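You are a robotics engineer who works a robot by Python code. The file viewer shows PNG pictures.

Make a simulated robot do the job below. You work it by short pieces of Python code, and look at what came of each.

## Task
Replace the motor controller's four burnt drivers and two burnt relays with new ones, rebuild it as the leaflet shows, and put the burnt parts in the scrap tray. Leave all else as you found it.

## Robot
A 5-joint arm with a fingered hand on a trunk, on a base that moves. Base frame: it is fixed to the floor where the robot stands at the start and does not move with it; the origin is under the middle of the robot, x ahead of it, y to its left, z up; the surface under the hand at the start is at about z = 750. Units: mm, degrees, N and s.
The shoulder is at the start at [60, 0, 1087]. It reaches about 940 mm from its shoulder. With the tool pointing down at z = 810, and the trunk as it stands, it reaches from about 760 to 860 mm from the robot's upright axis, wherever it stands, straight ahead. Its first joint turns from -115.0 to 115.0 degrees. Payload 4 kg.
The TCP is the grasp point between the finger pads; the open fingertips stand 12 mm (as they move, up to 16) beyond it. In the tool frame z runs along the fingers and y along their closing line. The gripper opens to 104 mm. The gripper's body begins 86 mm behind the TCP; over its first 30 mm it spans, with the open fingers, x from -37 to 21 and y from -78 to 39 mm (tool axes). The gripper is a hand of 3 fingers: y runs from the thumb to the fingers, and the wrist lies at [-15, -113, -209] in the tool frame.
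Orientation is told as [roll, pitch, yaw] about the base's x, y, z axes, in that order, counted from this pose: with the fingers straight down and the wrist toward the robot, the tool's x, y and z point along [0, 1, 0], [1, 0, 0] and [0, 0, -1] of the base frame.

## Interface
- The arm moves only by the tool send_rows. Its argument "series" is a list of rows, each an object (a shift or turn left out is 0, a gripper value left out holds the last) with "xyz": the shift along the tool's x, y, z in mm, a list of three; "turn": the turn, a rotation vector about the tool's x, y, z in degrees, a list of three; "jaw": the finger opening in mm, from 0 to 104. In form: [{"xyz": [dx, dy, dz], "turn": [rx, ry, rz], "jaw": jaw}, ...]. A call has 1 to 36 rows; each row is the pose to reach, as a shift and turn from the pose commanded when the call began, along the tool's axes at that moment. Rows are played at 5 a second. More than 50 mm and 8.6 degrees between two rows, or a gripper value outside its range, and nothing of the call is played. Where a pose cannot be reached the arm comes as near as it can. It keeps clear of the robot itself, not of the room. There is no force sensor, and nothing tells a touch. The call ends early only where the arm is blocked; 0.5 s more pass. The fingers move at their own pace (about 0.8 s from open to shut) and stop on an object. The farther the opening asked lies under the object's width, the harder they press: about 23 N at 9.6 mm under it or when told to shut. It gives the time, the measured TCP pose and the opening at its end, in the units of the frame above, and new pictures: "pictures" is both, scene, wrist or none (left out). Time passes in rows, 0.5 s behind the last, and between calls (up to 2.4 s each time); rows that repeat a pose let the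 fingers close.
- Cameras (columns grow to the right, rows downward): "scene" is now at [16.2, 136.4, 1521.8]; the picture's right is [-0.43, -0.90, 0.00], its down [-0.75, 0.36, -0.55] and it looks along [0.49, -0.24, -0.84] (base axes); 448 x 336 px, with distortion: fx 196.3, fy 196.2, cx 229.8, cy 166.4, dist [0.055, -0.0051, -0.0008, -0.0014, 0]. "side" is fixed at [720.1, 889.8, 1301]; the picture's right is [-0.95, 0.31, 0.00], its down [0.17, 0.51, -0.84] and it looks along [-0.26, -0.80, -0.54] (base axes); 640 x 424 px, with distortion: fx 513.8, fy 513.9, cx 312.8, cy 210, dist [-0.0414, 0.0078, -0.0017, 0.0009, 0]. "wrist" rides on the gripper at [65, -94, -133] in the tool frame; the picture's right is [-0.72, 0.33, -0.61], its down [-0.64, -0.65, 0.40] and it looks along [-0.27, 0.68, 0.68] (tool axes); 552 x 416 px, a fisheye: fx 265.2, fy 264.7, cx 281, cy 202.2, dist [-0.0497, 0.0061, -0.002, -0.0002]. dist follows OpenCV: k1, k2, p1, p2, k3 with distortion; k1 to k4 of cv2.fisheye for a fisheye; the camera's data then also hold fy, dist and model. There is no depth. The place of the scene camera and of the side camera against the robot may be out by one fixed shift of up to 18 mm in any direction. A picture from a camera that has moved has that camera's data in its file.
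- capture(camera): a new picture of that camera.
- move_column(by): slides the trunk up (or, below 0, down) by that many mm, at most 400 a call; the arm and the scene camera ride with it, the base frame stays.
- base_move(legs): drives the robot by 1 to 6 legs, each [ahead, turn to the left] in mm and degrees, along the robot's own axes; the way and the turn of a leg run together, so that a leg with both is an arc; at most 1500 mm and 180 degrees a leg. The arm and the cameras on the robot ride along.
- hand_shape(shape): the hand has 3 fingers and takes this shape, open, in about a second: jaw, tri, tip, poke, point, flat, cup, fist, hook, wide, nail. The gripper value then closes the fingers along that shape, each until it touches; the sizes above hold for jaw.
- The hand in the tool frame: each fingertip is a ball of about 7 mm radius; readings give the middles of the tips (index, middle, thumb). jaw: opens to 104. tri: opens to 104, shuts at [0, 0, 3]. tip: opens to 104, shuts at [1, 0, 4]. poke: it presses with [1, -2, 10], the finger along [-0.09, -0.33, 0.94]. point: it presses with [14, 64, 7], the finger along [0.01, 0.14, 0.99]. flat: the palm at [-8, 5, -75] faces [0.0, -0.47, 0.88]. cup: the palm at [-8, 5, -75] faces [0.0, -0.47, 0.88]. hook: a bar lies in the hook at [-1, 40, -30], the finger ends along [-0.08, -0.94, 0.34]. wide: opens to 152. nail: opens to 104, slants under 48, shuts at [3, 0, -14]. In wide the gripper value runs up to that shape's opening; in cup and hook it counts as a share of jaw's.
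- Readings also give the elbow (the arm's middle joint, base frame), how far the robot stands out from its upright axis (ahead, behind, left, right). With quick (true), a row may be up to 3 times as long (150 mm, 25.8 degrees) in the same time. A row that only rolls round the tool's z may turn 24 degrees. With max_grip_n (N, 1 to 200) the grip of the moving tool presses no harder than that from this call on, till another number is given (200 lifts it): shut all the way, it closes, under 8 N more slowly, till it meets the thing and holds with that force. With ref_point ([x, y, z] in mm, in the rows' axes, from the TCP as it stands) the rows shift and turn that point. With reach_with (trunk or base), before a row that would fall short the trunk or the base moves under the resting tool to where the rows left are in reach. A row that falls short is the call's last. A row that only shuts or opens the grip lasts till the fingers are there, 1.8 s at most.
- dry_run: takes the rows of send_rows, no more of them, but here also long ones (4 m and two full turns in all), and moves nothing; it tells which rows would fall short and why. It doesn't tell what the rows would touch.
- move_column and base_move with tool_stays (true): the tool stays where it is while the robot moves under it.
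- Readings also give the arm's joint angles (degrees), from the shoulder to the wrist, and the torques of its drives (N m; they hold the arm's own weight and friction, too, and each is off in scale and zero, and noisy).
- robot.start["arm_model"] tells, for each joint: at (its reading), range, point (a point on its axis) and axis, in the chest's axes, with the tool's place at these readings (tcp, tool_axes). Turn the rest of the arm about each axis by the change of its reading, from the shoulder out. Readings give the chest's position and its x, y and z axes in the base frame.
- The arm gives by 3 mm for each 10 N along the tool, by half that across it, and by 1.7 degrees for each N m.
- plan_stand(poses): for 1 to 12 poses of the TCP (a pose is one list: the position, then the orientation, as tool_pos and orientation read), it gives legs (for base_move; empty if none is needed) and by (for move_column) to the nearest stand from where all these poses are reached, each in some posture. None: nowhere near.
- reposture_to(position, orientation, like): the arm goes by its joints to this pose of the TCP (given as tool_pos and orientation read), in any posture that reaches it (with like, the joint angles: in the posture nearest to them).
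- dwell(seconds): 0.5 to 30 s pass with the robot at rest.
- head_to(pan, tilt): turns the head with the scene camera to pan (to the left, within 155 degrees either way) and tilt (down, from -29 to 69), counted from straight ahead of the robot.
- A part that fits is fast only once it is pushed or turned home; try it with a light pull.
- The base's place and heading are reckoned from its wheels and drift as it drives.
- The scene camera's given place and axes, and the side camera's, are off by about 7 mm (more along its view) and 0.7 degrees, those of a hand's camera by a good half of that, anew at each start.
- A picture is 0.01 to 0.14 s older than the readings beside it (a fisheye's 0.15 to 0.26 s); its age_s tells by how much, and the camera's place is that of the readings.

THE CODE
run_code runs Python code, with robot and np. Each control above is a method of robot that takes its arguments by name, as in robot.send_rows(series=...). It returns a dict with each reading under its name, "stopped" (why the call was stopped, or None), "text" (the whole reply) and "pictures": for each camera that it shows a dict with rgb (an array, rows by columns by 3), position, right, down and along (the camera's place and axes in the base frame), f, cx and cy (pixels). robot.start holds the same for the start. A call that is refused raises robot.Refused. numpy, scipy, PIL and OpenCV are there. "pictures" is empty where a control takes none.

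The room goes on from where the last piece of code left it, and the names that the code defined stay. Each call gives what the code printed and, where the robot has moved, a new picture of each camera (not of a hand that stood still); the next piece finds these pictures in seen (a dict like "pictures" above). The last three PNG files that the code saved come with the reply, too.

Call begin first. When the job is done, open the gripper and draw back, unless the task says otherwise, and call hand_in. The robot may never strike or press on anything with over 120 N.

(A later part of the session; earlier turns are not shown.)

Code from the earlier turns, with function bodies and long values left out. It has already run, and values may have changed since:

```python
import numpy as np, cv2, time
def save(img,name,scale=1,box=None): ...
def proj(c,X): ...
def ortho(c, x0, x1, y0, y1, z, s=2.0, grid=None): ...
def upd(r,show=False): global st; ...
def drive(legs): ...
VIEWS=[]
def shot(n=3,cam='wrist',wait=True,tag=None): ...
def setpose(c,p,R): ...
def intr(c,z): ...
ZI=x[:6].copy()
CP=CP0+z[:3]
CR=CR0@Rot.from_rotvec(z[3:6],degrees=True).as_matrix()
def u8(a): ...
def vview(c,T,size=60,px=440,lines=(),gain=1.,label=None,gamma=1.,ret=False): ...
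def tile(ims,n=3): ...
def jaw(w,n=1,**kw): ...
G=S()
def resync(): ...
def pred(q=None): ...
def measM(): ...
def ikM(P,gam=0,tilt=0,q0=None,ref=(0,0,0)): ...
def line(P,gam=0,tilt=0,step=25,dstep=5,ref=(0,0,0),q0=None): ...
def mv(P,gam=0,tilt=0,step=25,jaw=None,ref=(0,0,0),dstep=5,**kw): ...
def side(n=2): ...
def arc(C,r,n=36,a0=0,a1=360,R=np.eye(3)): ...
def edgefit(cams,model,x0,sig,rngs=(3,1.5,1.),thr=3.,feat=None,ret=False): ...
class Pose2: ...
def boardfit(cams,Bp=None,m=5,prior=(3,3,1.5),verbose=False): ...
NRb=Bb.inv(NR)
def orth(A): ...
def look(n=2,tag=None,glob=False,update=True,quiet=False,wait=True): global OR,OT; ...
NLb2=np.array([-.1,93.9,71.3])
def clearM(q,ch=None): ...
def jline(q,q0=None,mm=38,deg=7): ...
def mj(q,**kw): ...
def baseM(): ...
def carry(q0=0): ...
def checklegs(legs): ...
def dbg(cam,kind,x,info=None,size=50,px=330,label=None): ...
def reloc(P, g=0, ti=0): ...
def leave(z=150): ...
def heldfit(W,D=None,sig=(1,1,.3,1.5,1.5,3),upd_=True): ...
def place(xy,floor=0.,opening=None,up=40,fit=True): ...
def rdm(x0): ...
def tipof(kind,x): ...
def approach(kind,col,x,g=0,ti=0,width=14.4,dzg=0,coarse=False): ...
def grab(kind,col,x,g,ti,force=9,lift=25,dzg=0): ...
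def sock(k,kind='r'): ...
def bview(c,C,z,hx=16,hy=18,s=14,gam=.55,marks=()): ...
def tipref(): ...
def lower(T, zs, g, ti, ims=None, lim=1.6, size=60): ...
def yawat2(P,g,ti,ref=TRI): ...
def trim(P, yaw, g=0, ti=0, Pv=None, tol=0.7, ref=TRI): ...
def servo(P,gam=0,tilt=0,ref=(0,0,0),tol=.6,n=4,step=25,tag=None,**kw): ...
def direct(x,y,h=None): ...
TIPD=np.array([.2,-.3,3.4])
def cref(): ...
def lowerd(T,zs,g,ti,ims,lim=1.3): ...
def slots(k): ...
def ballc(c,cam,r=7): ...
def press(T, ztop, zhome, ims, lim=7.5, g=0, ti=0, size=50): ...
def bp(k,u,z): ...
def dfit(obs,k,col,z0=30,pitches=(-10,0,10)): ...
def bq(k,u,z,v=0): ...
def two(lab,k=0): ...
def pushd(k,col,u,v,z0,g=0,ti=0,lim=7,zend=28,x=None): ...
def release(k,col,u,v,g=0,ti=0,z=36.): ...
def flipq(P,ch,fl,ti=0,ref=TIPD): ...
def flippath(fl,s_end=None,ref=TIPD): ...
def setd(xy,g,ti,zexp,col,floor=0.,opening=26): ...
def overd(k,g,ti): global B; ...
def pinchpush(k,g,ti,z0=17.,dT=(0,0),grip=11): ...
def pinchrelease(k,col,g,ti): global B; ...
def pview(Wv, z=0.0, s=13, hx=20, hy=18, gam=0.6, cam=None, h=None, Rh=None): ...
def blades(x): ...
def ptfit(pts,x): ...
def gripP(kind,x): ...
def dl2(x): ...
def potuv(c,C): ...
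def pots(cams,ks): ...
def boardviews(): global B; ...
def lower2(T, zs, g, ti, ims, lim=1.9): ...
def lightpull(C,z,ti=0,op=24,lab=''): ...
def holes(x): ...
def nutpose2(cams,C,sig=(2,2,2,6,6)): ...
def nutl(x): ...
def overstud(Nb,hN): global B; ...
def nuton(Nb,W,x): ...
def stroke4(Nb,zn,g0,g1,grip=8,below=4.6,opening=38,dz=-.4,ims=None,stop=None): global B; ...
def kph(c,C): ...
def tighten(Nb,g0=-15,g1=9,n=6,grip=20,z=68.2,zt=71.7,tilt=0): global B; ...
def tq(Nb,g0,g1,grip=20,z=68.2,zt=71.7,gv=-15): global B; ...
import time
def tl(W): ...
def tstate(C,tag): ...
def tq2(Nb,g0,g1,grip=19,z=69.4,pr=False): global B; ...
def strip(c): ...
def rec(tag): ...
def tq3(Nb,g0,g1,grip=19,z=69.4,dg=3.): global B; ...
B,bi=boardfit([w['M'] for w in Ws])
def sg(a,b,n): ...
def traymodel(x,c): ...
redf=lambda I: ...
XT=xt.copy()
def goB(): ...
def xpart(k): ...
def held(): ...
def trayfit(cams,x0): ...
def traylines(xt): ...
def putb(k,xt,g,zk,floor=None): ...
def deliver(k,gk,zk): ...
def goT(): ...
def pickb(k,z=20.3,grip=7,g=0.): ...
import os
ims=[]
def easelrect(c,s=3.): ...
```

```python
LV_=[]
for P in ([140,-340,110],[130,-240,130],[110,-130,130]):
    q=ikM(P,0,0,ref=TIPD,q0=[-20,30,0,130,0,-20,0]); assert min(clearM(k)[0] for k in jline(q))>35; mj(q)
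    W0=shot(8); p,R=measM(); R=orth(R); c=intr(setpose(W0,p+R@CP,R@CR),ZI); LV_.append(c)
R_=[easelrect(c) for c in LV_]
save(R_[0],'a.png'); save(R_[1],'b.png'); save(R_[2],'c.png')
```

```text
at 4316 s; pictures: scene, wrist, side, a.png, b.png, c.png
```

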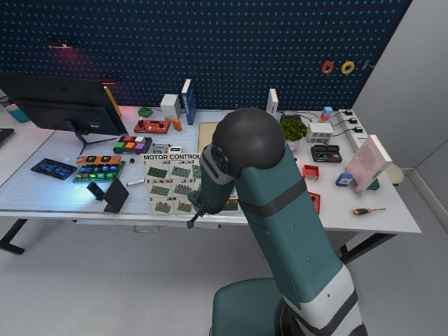

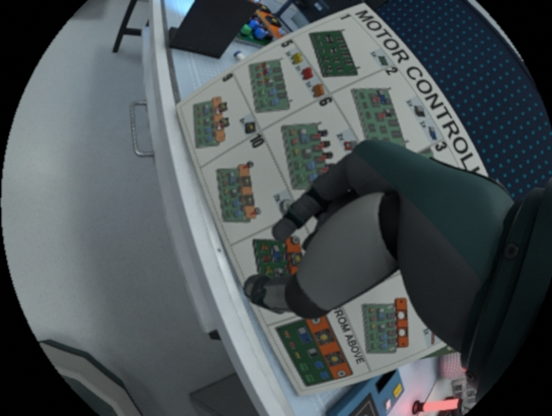

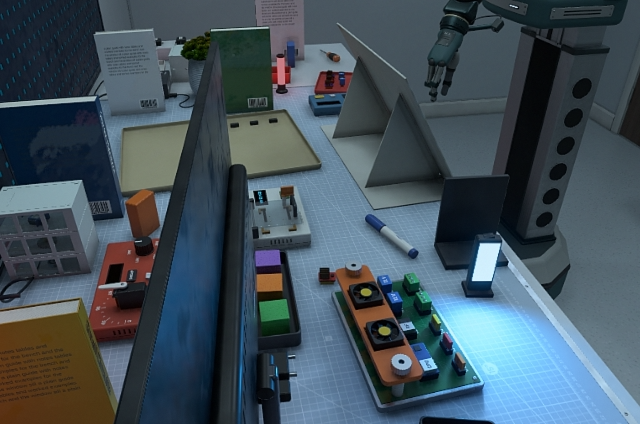

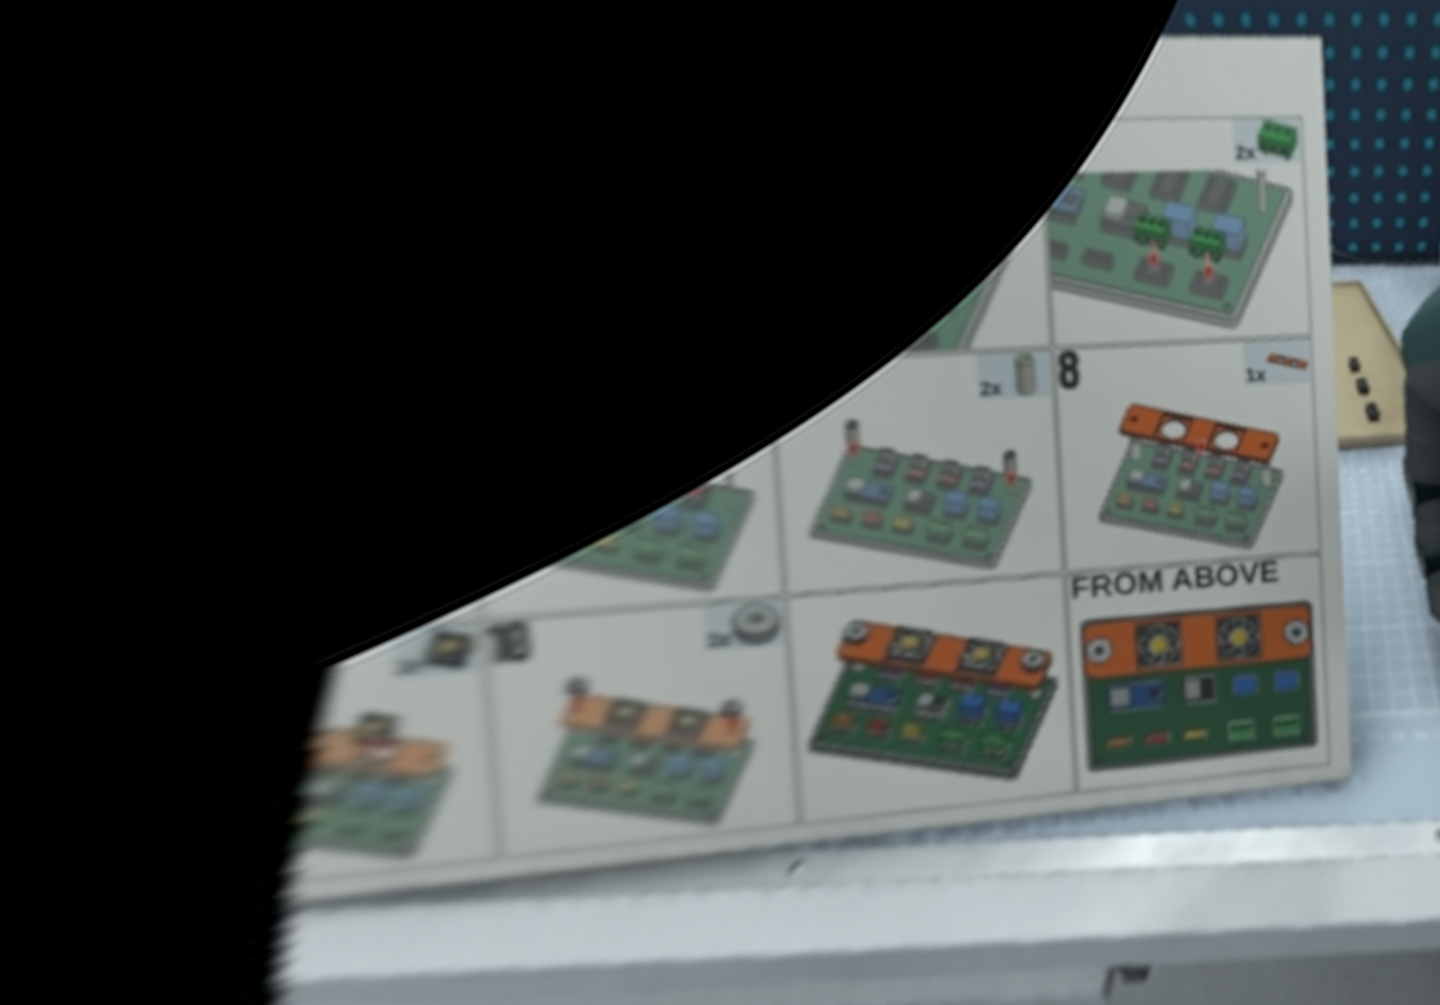

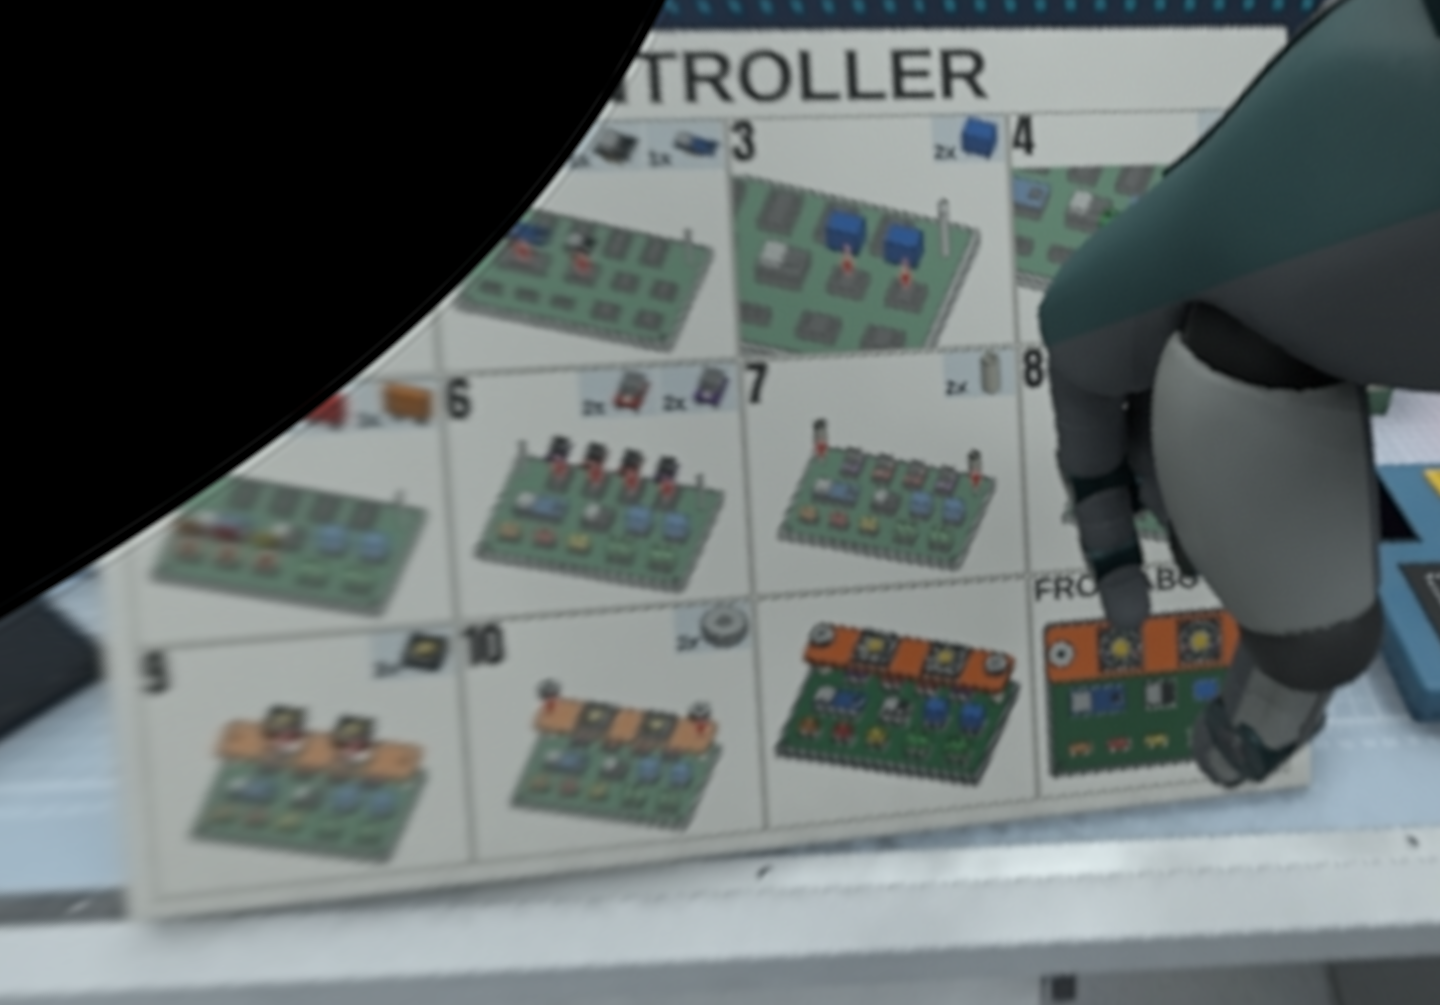

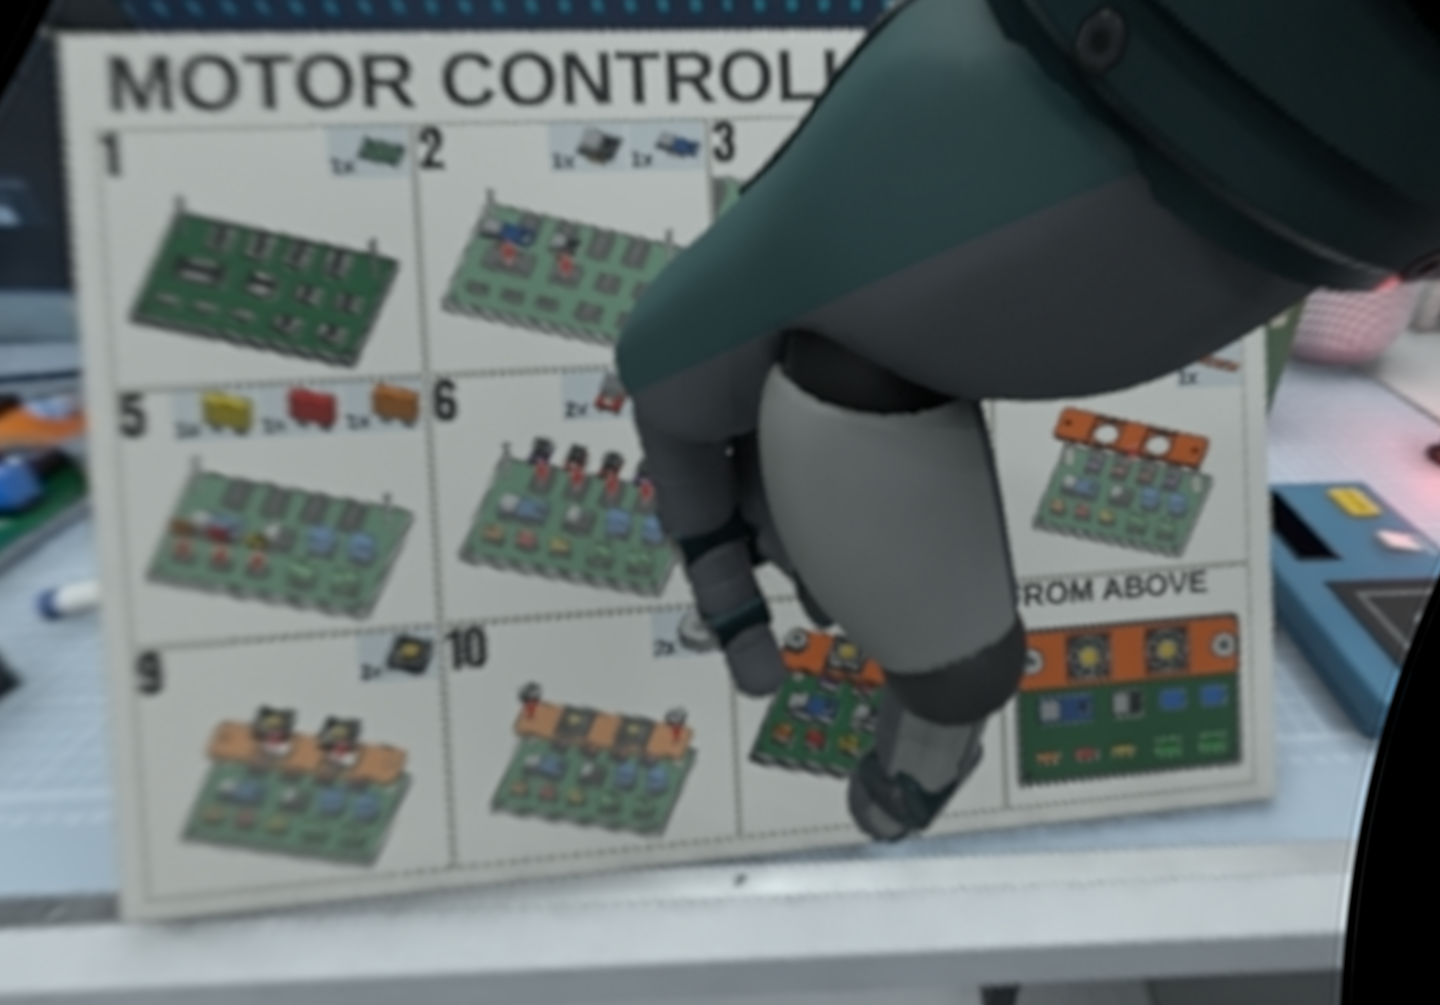

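```python
for P in ([130,-240,130],[140,-340,110],[200,-470,170]):
    q=ikM(P,0,0,ref=TIPD,q0=[-20,30,0,130,0,-20,0]); assert min(clearM(k)[0] for k in jline(q))>30; mj(q)
W=goB()
Ws=[]
for P,gg in (([420,400,120],0),([420,440,105],-25),([400,500,105],-30),([400,420,110],25)):
    qs=line(P,gg,0,ref=TIPD); cl=min(clearM(q) for q in qs); print(cl)
    if cl[0]>25: mv(P,gg,0,ref=TIPD); Ws.append(look(quiet=True,n=5))
print(boardfit([w['M'] for w in Ws]))
save(tile([vview(w['M'],B([-5,0,40]),240,700,gamma=.65) for w in Ws],2),'a.png')
```

```text
legs [[0.0, 80.3], [887.0, 0.0], [0.0, -82.7]] (174, 'easel', 1) 86 [-195.  440.    0.]
global (np.float64(0.20000000000000373), array([-12.9,   2.8]), [array([1.7, 1.6, 1.7, 1.5, 3.4], dtype=float32), array([3.4, 1.7, 1.8, 1.9, 1.7], dtype=float32)], np.float64(0.0177), 61689)
#1332 tool [430.31 334.7  165.62] ang [-10.54   0.05  -0.03] err [-0.03 -0.   -0.06] w 33.5 | n 1428 0.103 0.97 [-0.63 -0.04  0.17  0.03 -0.09 -0.01]
base [-222.53  426.58    3.06]
board Pose(435.10,459.75,3.32) {'n': 16, 'med': 0.06}
(84, 'monitor', 1)
(92, 'monitor', 1)
(105, 'lamp', 9)
(78, 'lamp', 4)
(Pose(435.31,459.72,3.29), {'n': 66, 'med': 0.1})
at 4350 s; pictures: scene, wrist, side, a.png
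```

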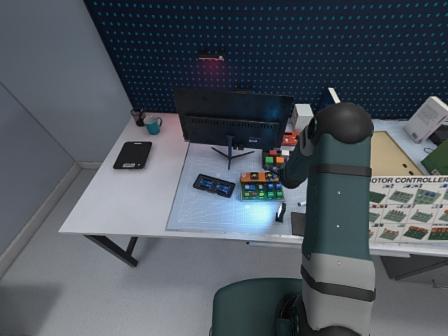

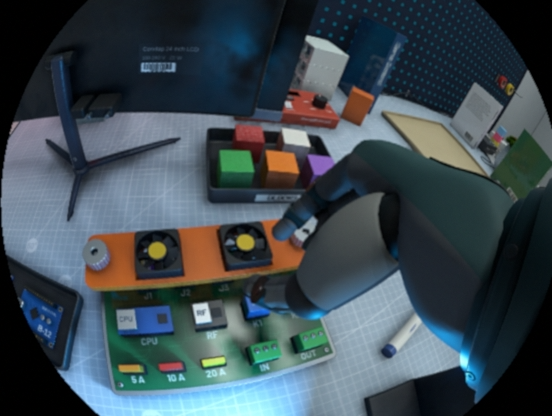

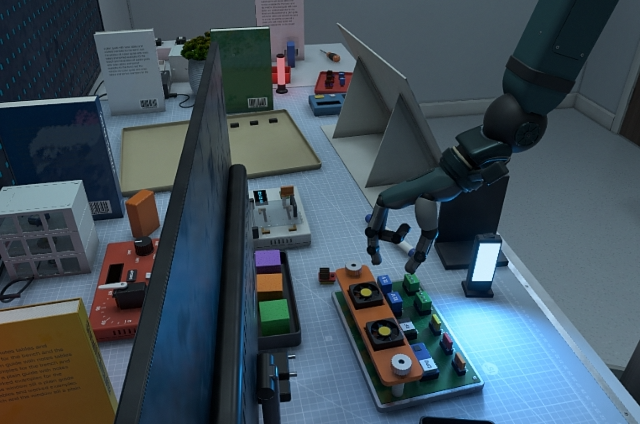

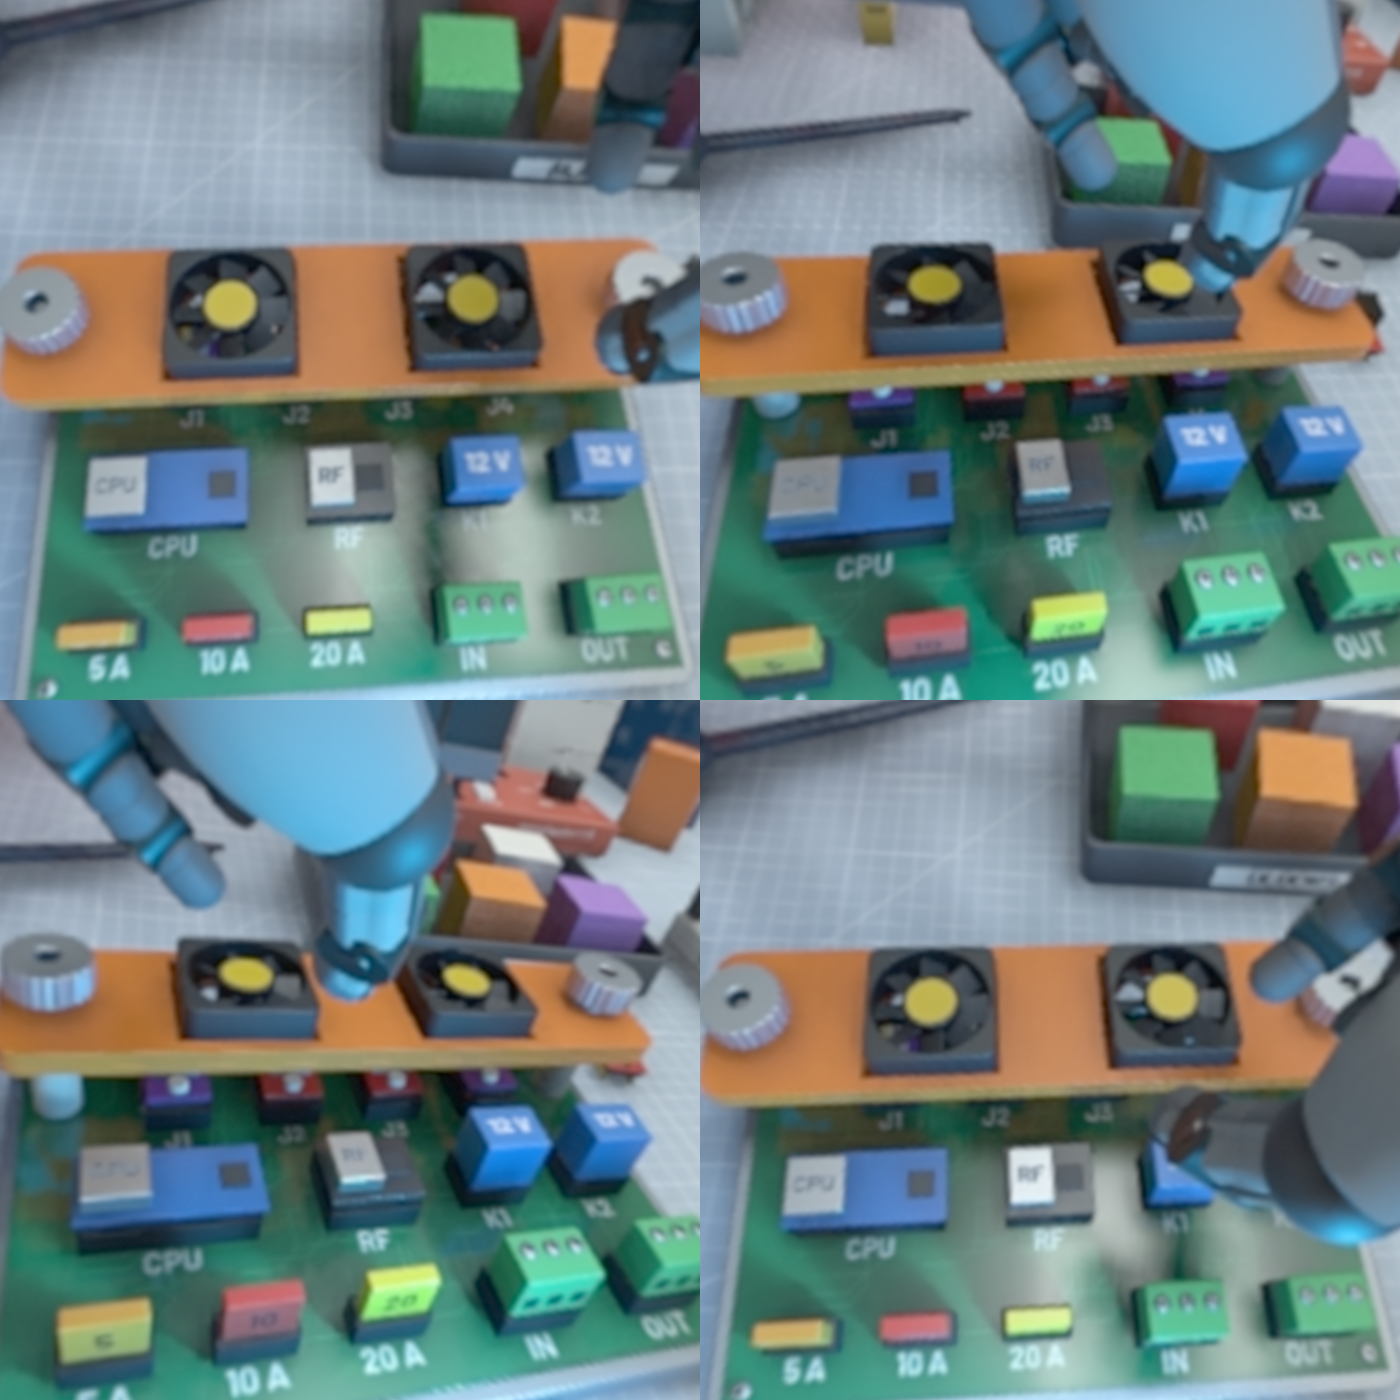

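```python
old=[v['M'] for v in VIEWS[:12] if 'M' in v]; new=[w['M'] for w in Ws]+[v['M'] for v in VIEWS[1239:1243] if 'M' in v]
print(len(old),len(new))
Bo,bi=boardfit(old,Bp=Pose2(431,453,0),m=8); print(Bo,bi)
yel=lambda I:(I[...,:1]+I[...,1:2])/2-I[...,2:3]
for nm,cams,Bp in (('old',old,Bo),('new',new,B)):
    for v in (36,-36):
        best=None
        for dv in (-2,0,2):
            x,info=edgefit(cams,lambda x,c:arc(x[:3],x[3],24),[*Bp([0,v+dv,0])[:2],66,7.3],[3,3,3,1],rngs=(5,3,1.5),feat=yel,thr=10)
            if best is None or info['med']<best[1]['med']: best=(x,info)
        x,info=best; print(nm,'fan',Bp.inv(x[:3]),x[3].round(2),info['n'],info['med'])
    for Nb in (NLb2,NRb):
        x,info=nutpose2(cams,np.r_[Bp(Nb)[:2],71.8]); print(nm,'nut',Bp.inv(x[:3]),x[3:],info['n'],info['med'])
```

```text
12 8
Pose(435.48,452.17,-0.67) {'n': 137, 'med': 0.13}
old fan [ 0.13 38.11 67.26] 7.65 218 0.09
old fan [  0.14 -37.66  67.26] 7.65 222 0.1
old nut [-0.16 93.8  71.52] [ 2.16 -2.99] 639 0.2
old nut [  0.06 -93.59  71.75] [-0.03 -2.56] 592 0.29
new fan [ 0.04 37.79 67.13] 7.65 184 0.09
new fan [ -0.54 -37.59  67.18] 7.65 184 0.1
new nut [ 0.22 93.96 71.75] [-0.67  2.26] 497 0.16
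new nut [  0.12 -93.91  71.41] [-0.17 -3.12] 375 0.27
at 4350 s; pictures: none, as the robot has not moved
```

```python
mv([420,380,120],0,0,ref=TIPD)
gk,zk,i1=pickb('J3'); 
mv([420,300,150],0,ref=TIPD); Wl=look(quiet=True,n=4); Dl=side(3); print(boardfit(Wl['M']))
save(tile([vview(Wl['M'],[440,340,20],260,600,gamma=.7),vview(Dl,[440,340,20],260,600,gamma=.7)],2),'b.png')
i2=deliver('J3',gk,zk); save(tile(i1+i2,5),'a.png')
```

```text
yaw diff -1.4982081638461864
[1.29 0.27 0.25] Pose(435.33,459.73,3.30) {'n': 1}
#1339 servo [474.3 314.7  20.3] e [-0.74  0.36 -0.15] ang [-11.51  -0.03  -0.38] it 1 w 26.9 n 854 0.98
w 10.6 [[0.9, 11.2, 4.2], [-0.2, -14.8, 2.3]]
lifted w 10.6 gap 26.092527665981308 Pose(435.31,459.41,3.00) {'n': 3, 'med': 0.18}
(Pose(435.15,459.67,3.21), {'n': 13, 'med': 0.09})
legs [[0.0, 80.0], [-852.8, 0.0], [0.0, -83.1]] (185, 'easel', 1) 106 [-325. -420.    0.]
odo [-268.9  -400.21    4.32] gap 25.051946032194785
global (np.float64(0.6000000000000041), array([ 1.4, -6.4]), [array([2. , 0.3, 0.7, 0.6, 0.3], dtype=float32), array([1. , 1. , 0.7, 0.7, 1.2], dtype=float32)], np.float64(0.0076), 62370)
#1343 tool [ 230.83 -560.46  170.7 ] ang [-22.77   0.2    0.02] err [ 0.   -0.02  0.03] w 10.9 | n 615 0.094 0.98 [-0.79  1.25  0.1   0.07 -0.06 -0.08]
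base [-272.5 -397.3    4.9]
tray [ 248.72 -599.89  -17.2 ] 53 0.12
#1345 servo [ 253.08 -538.43   28.19] e [-0.38 -0.31  0.41] ang [-19.4    0.05   0.1 ] it 1 w 11.1 n 399 0.97
  cmd 5.2 at 6.95 394 -15.0 -3.17 11.1
at 4395 s; pictures: scene, wrist, side, b.png, a.png
```

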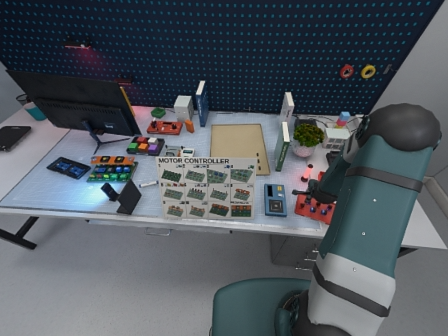

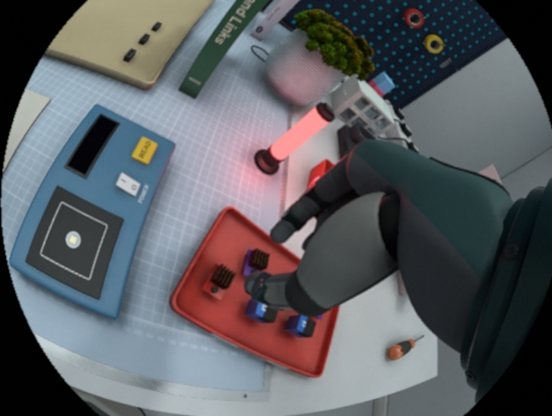

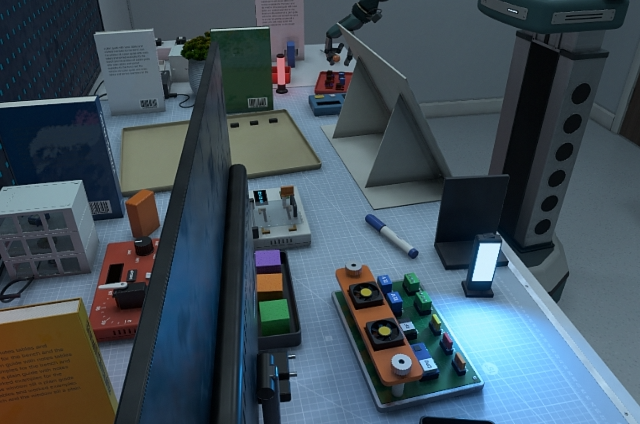

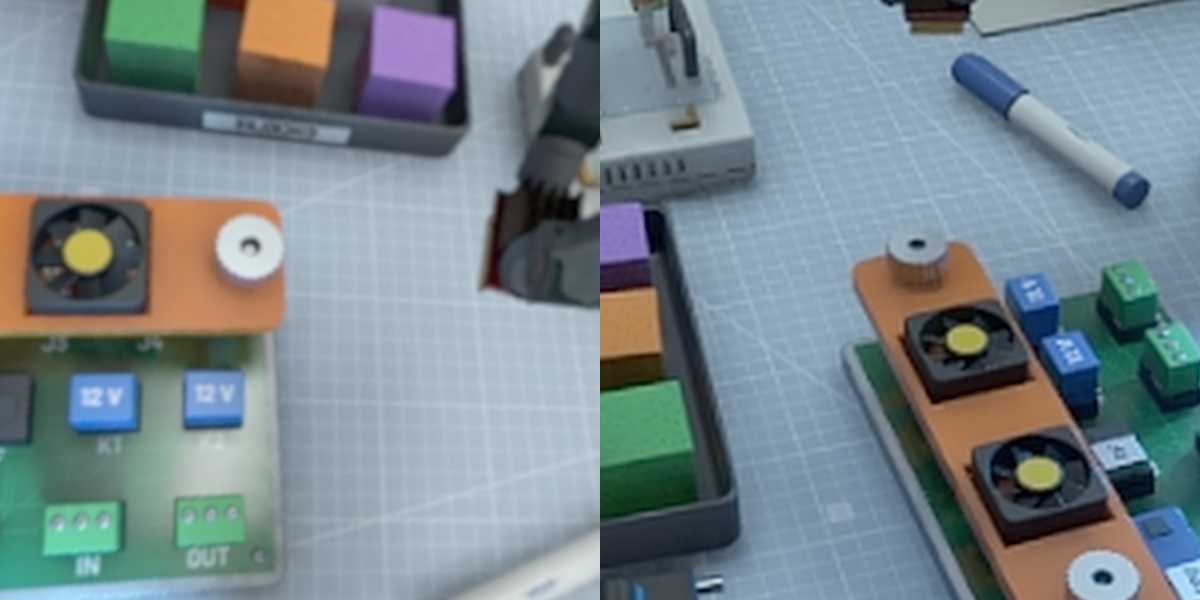

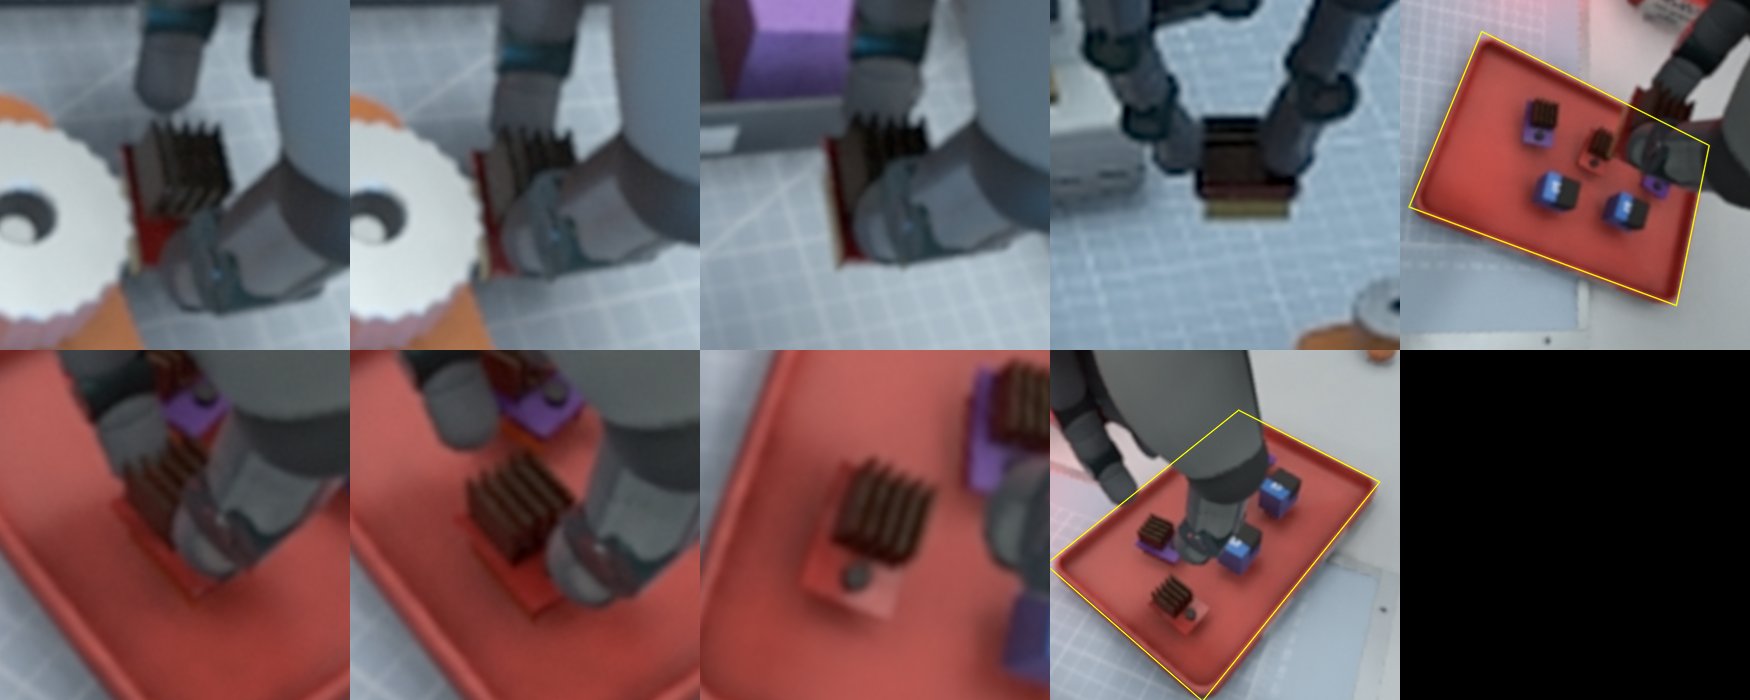

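```python
mv([200,-680,130],0,ref=TIPD); W=look(quiet=True,n=5,update=False); im1=vview(W['M'],[*XT[:2],10],220,640,gamma=.8)
leave(170); carry(0); upd(robot.hand_shape(shape='jaw')); jaw(104,max_grip_n=200); print(st['gripper_width'],st['shape'])
legs=[[-220,0]]; print(checklegs(legs)); q=G.q.copy(); r=drive(legs); resync(); G.q=q; print(baseM(),r['stopped'])
D=side(6); s0=robot.start['pictures']['side']['rgb']
d=np.abs(cv2.GaussianBlur(D['rgbf'],(0,0),1)-cv2.GaussianBlur(s0.astype(np.float32),(0,0),1)).max(-1)
up2=lambda a:cv2.resize(a,None,fx=1.4,fy=1.4,interpolation=cv2.INTER_CUBIC)
save(im1,'a.png'); save(np.vstack([np.hstack([up2(s0),up2(D['rgb'])]),np.hstack([up2(np.dstack([u8(np.clip(d*4,0,255))]*3)),up2(u8((s0*.5+D['rgbf']*.5)))])]),'b.png')
```

```text
96.8 jaw
((163, 'easel', 1), 86, array([-491.7 , -416.09,    4.9 ]))
[-495.   -416.87    4.77] None
at 4410 s; pictures: scene, wrist, side, a.png, b.png
```

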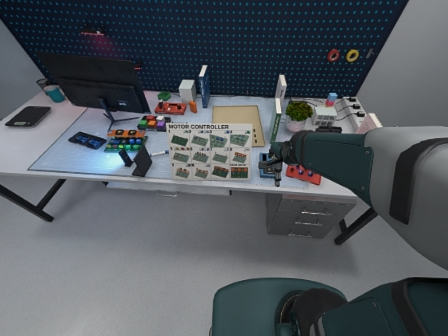

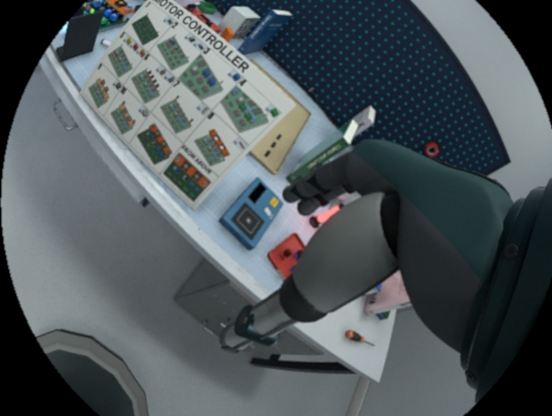

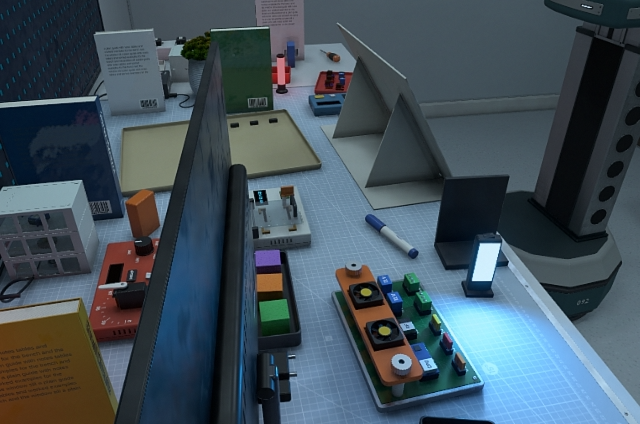

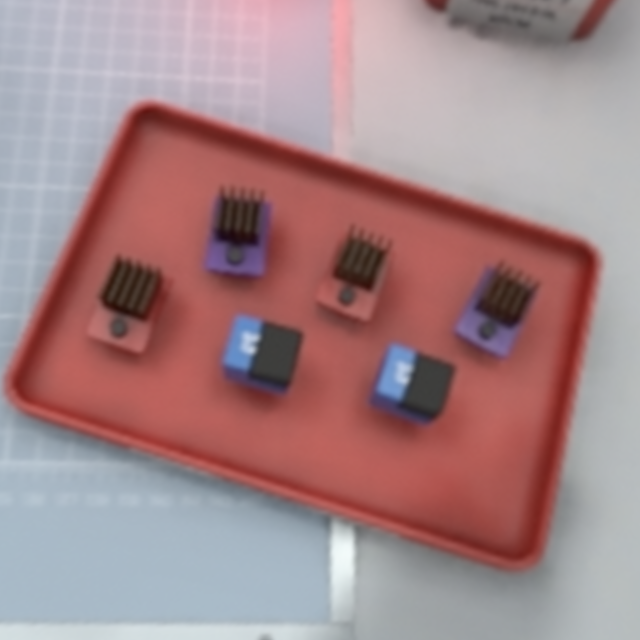

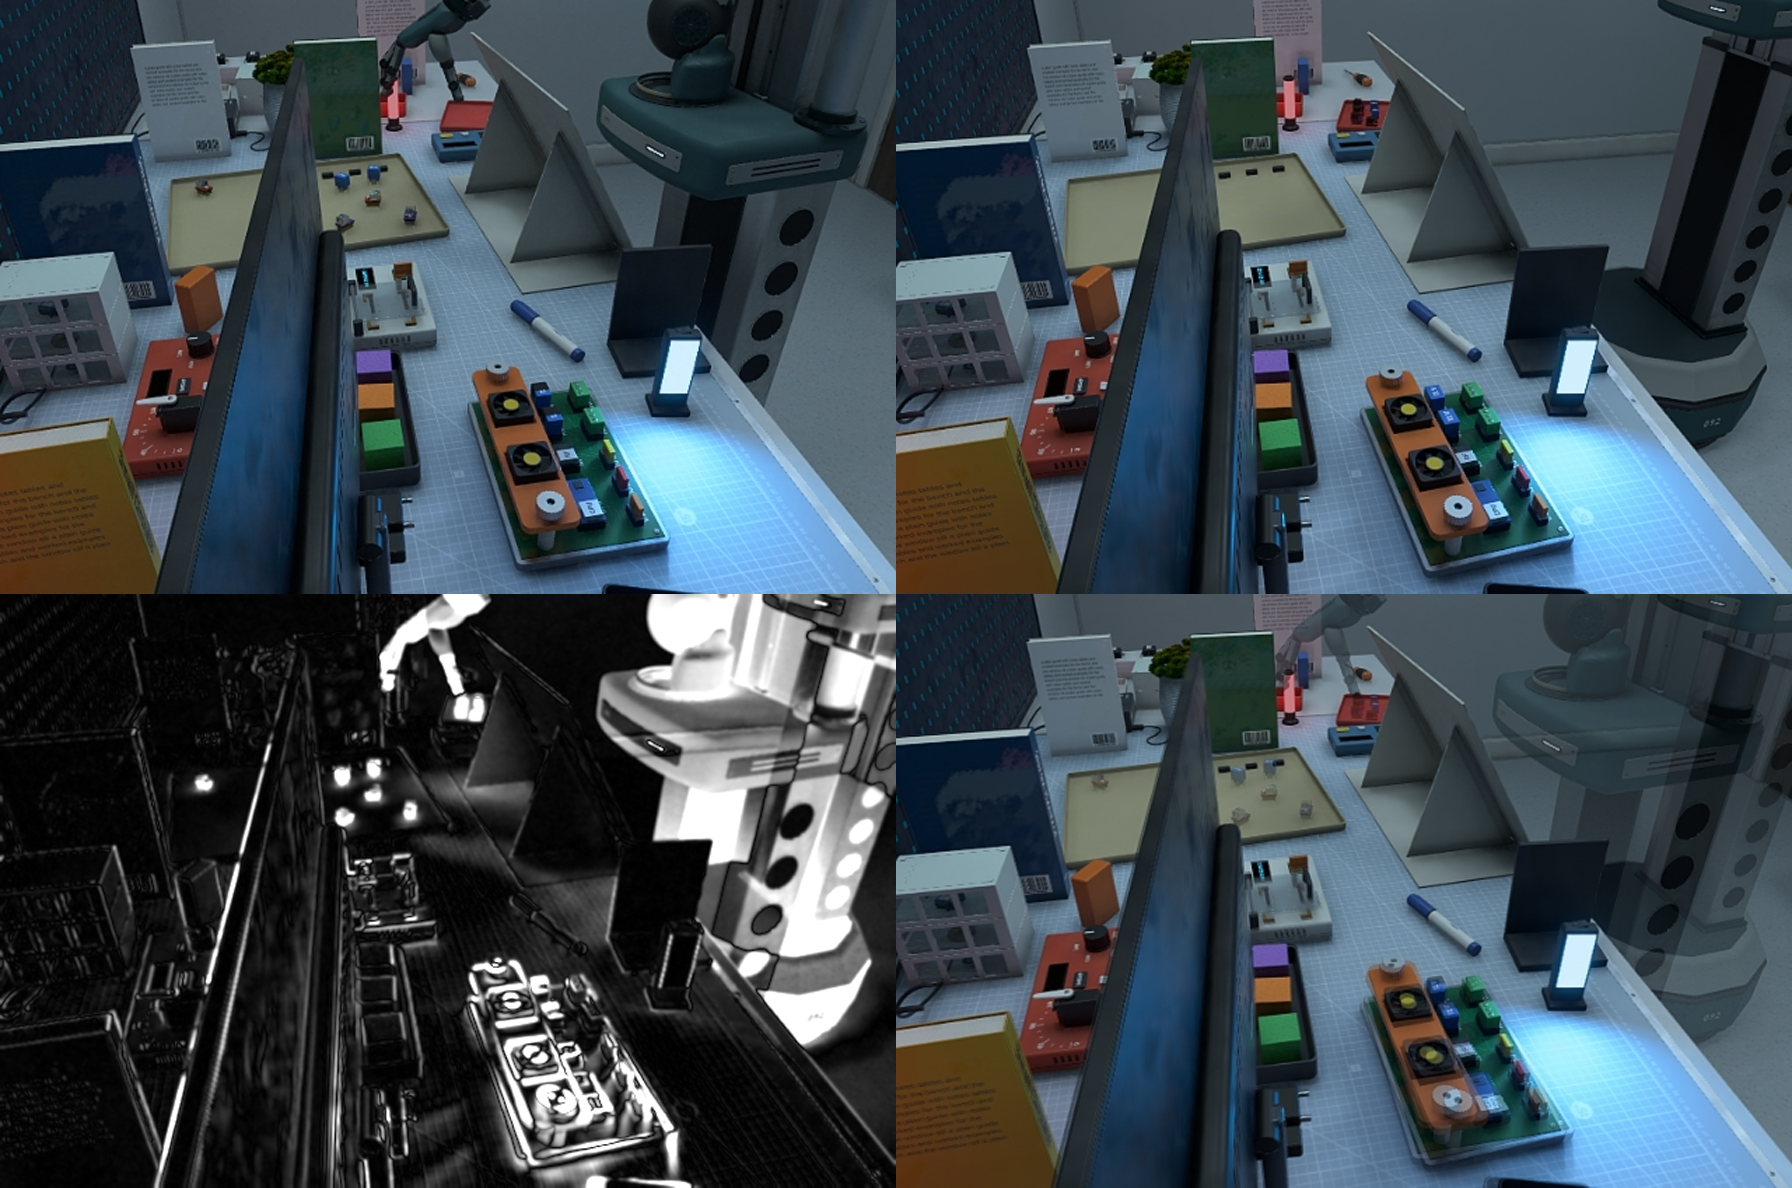

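```python
def shift(a,b,box):
    x0,y0,x1,y1=box; g=lambda i:cv2.GaussianBlur(cv2.cvtColor(u8(i),cv2.COLOR_RGB2GRAY).astype(np.float32),(0,0),.8)
    A=g(a)[y0:y1,x0:x1]; Bm=g(b)[y0-5:y1+5,x0-5:x1+5]; s=cv2.matchTemplate(cv2.resize(Bm,None,fx=5,fy=5,interpolation=cv2.INTER_CUBIC),cv2.resize(A,None,fx=5,fy=5,interpolation=cv2.INTER_CUBIC),cv2.TM_CCOEFF_NORMED)
    i,j=np.unravel_index(s.argmax(),s.shape); return round(j/5-5,1),round(i/5-5,1),round(float(s.max()),2)
for n,box in (('flasher',(256,186,314,250)),('blocks',(260,255,300,345)),('pen',(360,212,420,258)),('lamp',(462,236,498,298)),('orange',(125,190,160,238)),('books',(95,30,160,112)),('red',(92,240,150,335))):
    print(n,shift(s0,D['rgbf'],box))
for i in (1240,1252,1283,1289,1301,1332):
    c=VIEWS[i]['M']; 
save(np.hstack([ortho(VIEWS[i]['M'],440,620,130,280,25,2.5,10) for i in (11,1252,1286,1302,1340)]),'a.png')
```

```text
flasher (np.float64(-0.6), np.float64(-1.6), 0.99)
blocks (np.float64(0.8), np.float64(-0.4), 1.0)
pen (np.float64(0.6), np.float64(-0.2), 0.99)
lamp (np.float64(0.6), np.float64(0.0), 1.0)
orange (np.float64(0.8), np.float64(-0.2), 0.98)
books (np.float64(0.6), np.float64(0.0), 0.99)
red (np.float64(1.0), np.float64(-0.2), 0.99)
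at 4410 s; pictures: a.png
```

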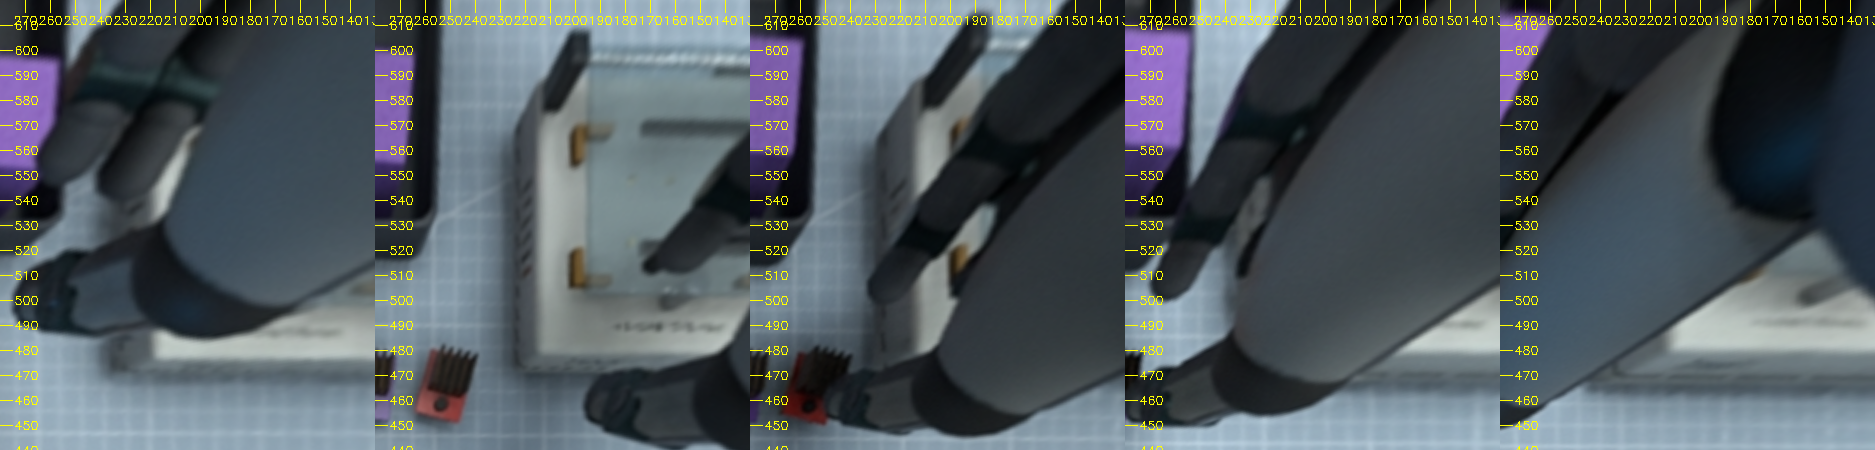

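```python
import json,re
from PIL import Image
fs=sorted([f for f in os.listdir('pics') if f.endswith('_side.png')],key=lambda f:int(f.split('_')[0])); print(len(fs),json.load(open('pics/'+fs[-1].replace('.png','.json'))).keys())
last=None
for f in fs[::12]+fs[-1:]:
    im=np.array(Image.open('pics/'+f).convert('RGB')); a=shift(s0,im,(256,186,314,250)); b=shift(s0,im,(92,240,150,335))
    if a[2]>.93:
        d=(round(a[0]-b[0],1),round(a[1]-b[1],1))
        if last is None or max(abs(d[0]-last[0]),abs(d[1]-last[1]))>.5: print(f,d,a[2],os.path.getmtime('pics/'+f)-time.time(),'prev',pf if last else None); last=d
        pf=f
z=lambda a:cv2.resize(u8(255*(np.clip(a,0,255)/255.)**.75)[170:262,235:330],None,fx=7,fy=7,interpolation=cv2.INTER_LANCZOS4)
save(np.hstack([z(s0.astype(np.float32)),z(D['rgbf'])]),'a.png')
```

```text
1062 dict_keys(['position', 'right', 'down', 'along', 'f', 'cx', 'cy', 'fy', 'dist', 'model', 'age_s'])
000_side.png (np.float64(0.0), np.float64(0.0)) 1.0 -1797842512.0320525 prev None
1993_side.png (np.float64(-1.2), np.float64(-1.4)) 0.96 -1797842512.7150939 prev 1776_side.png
at 4410 s; pictures: a.png
```

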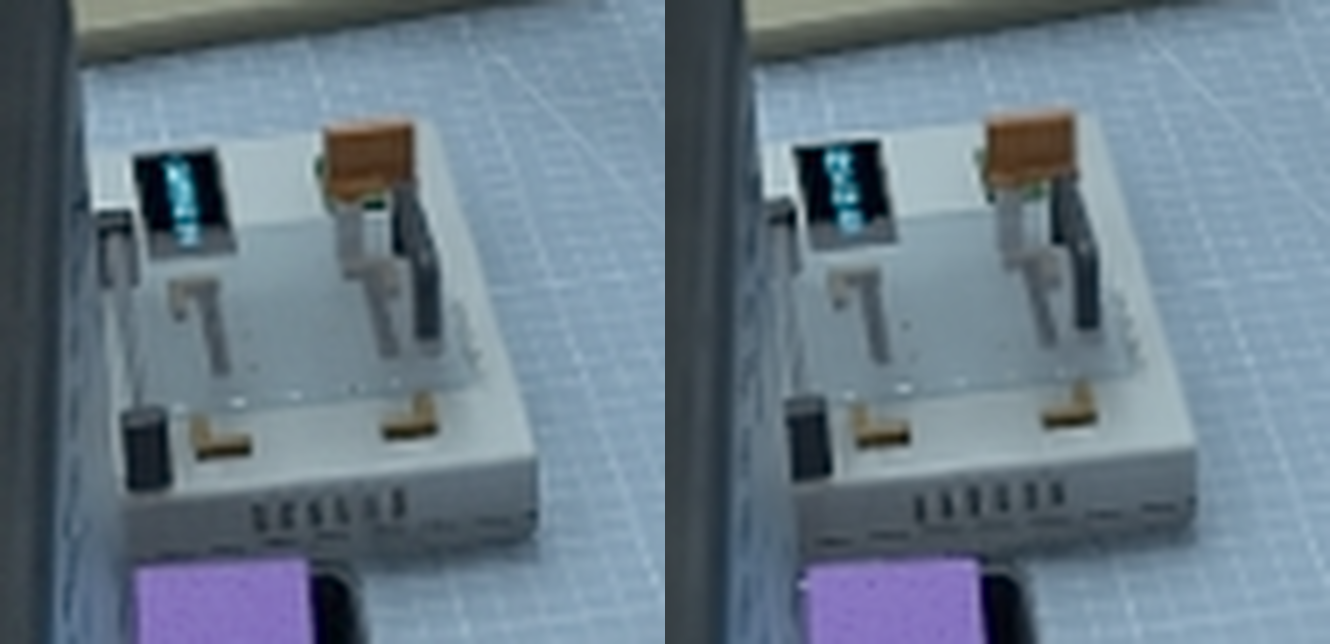

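```python
sub=[f for f in fs if 1776<=int(f.split('_')[0])<=1993]; rowsv=[]
for f in sub:
    im=np.array(Image.open('pics/'+f).convert('RGB')); a=shift(s0,im,(256,215,314,250)); b=shift(s0,im,(92,240,150,335)); rowsv.append((f,round(a[0]-b[0],1),round(a[1]-b[1],1),a[2],im))
print([(r[0][:4],float(r[1]),float(r[2]),r[3]) for r in rowsv])
k=next(i for i,r in enumerate(rowsv) if r[2]<-.9 and r[3]>.9)
ims=[]
for r in rowsv[max(0,k-4):k+2]:
    im=np.ascontiguousarray(r[4][:330,200:560]); im=cv2.resize(im,None,fx=1.4,fy=1.4); cv2.putText(im,r[0][:4],(5,20),0,.7,(255,255,0),2); ims.append(im)
save(tile(ims,3),'a.png')
```

```text
[('1776', 0.0, 0.0, 1.0), ('1777', 0.0, 0.0, 1.0), ('1778', 0.0, 0.0, 1.0), ('1794', 0.0, 0.0, 1.0), ('1795', 0.0, 0.0, 1.0), ('1796', 0.0, 0.0, 1.0), ('1837', -1.0, 0.0, 0.48), ('1838', -1.0, 0.0, 0.48), ('1839', -1.0, 0.0, 0.48), ('1840', -1.0, 0.0, 0.48), ('1925', -0.8, -1.4, 0.67), ('1992', -1.4, -1.4, 0.98), ('1993', -1.4, -1.4, 0.98)]
at 4410 s; pictures: a.png
```

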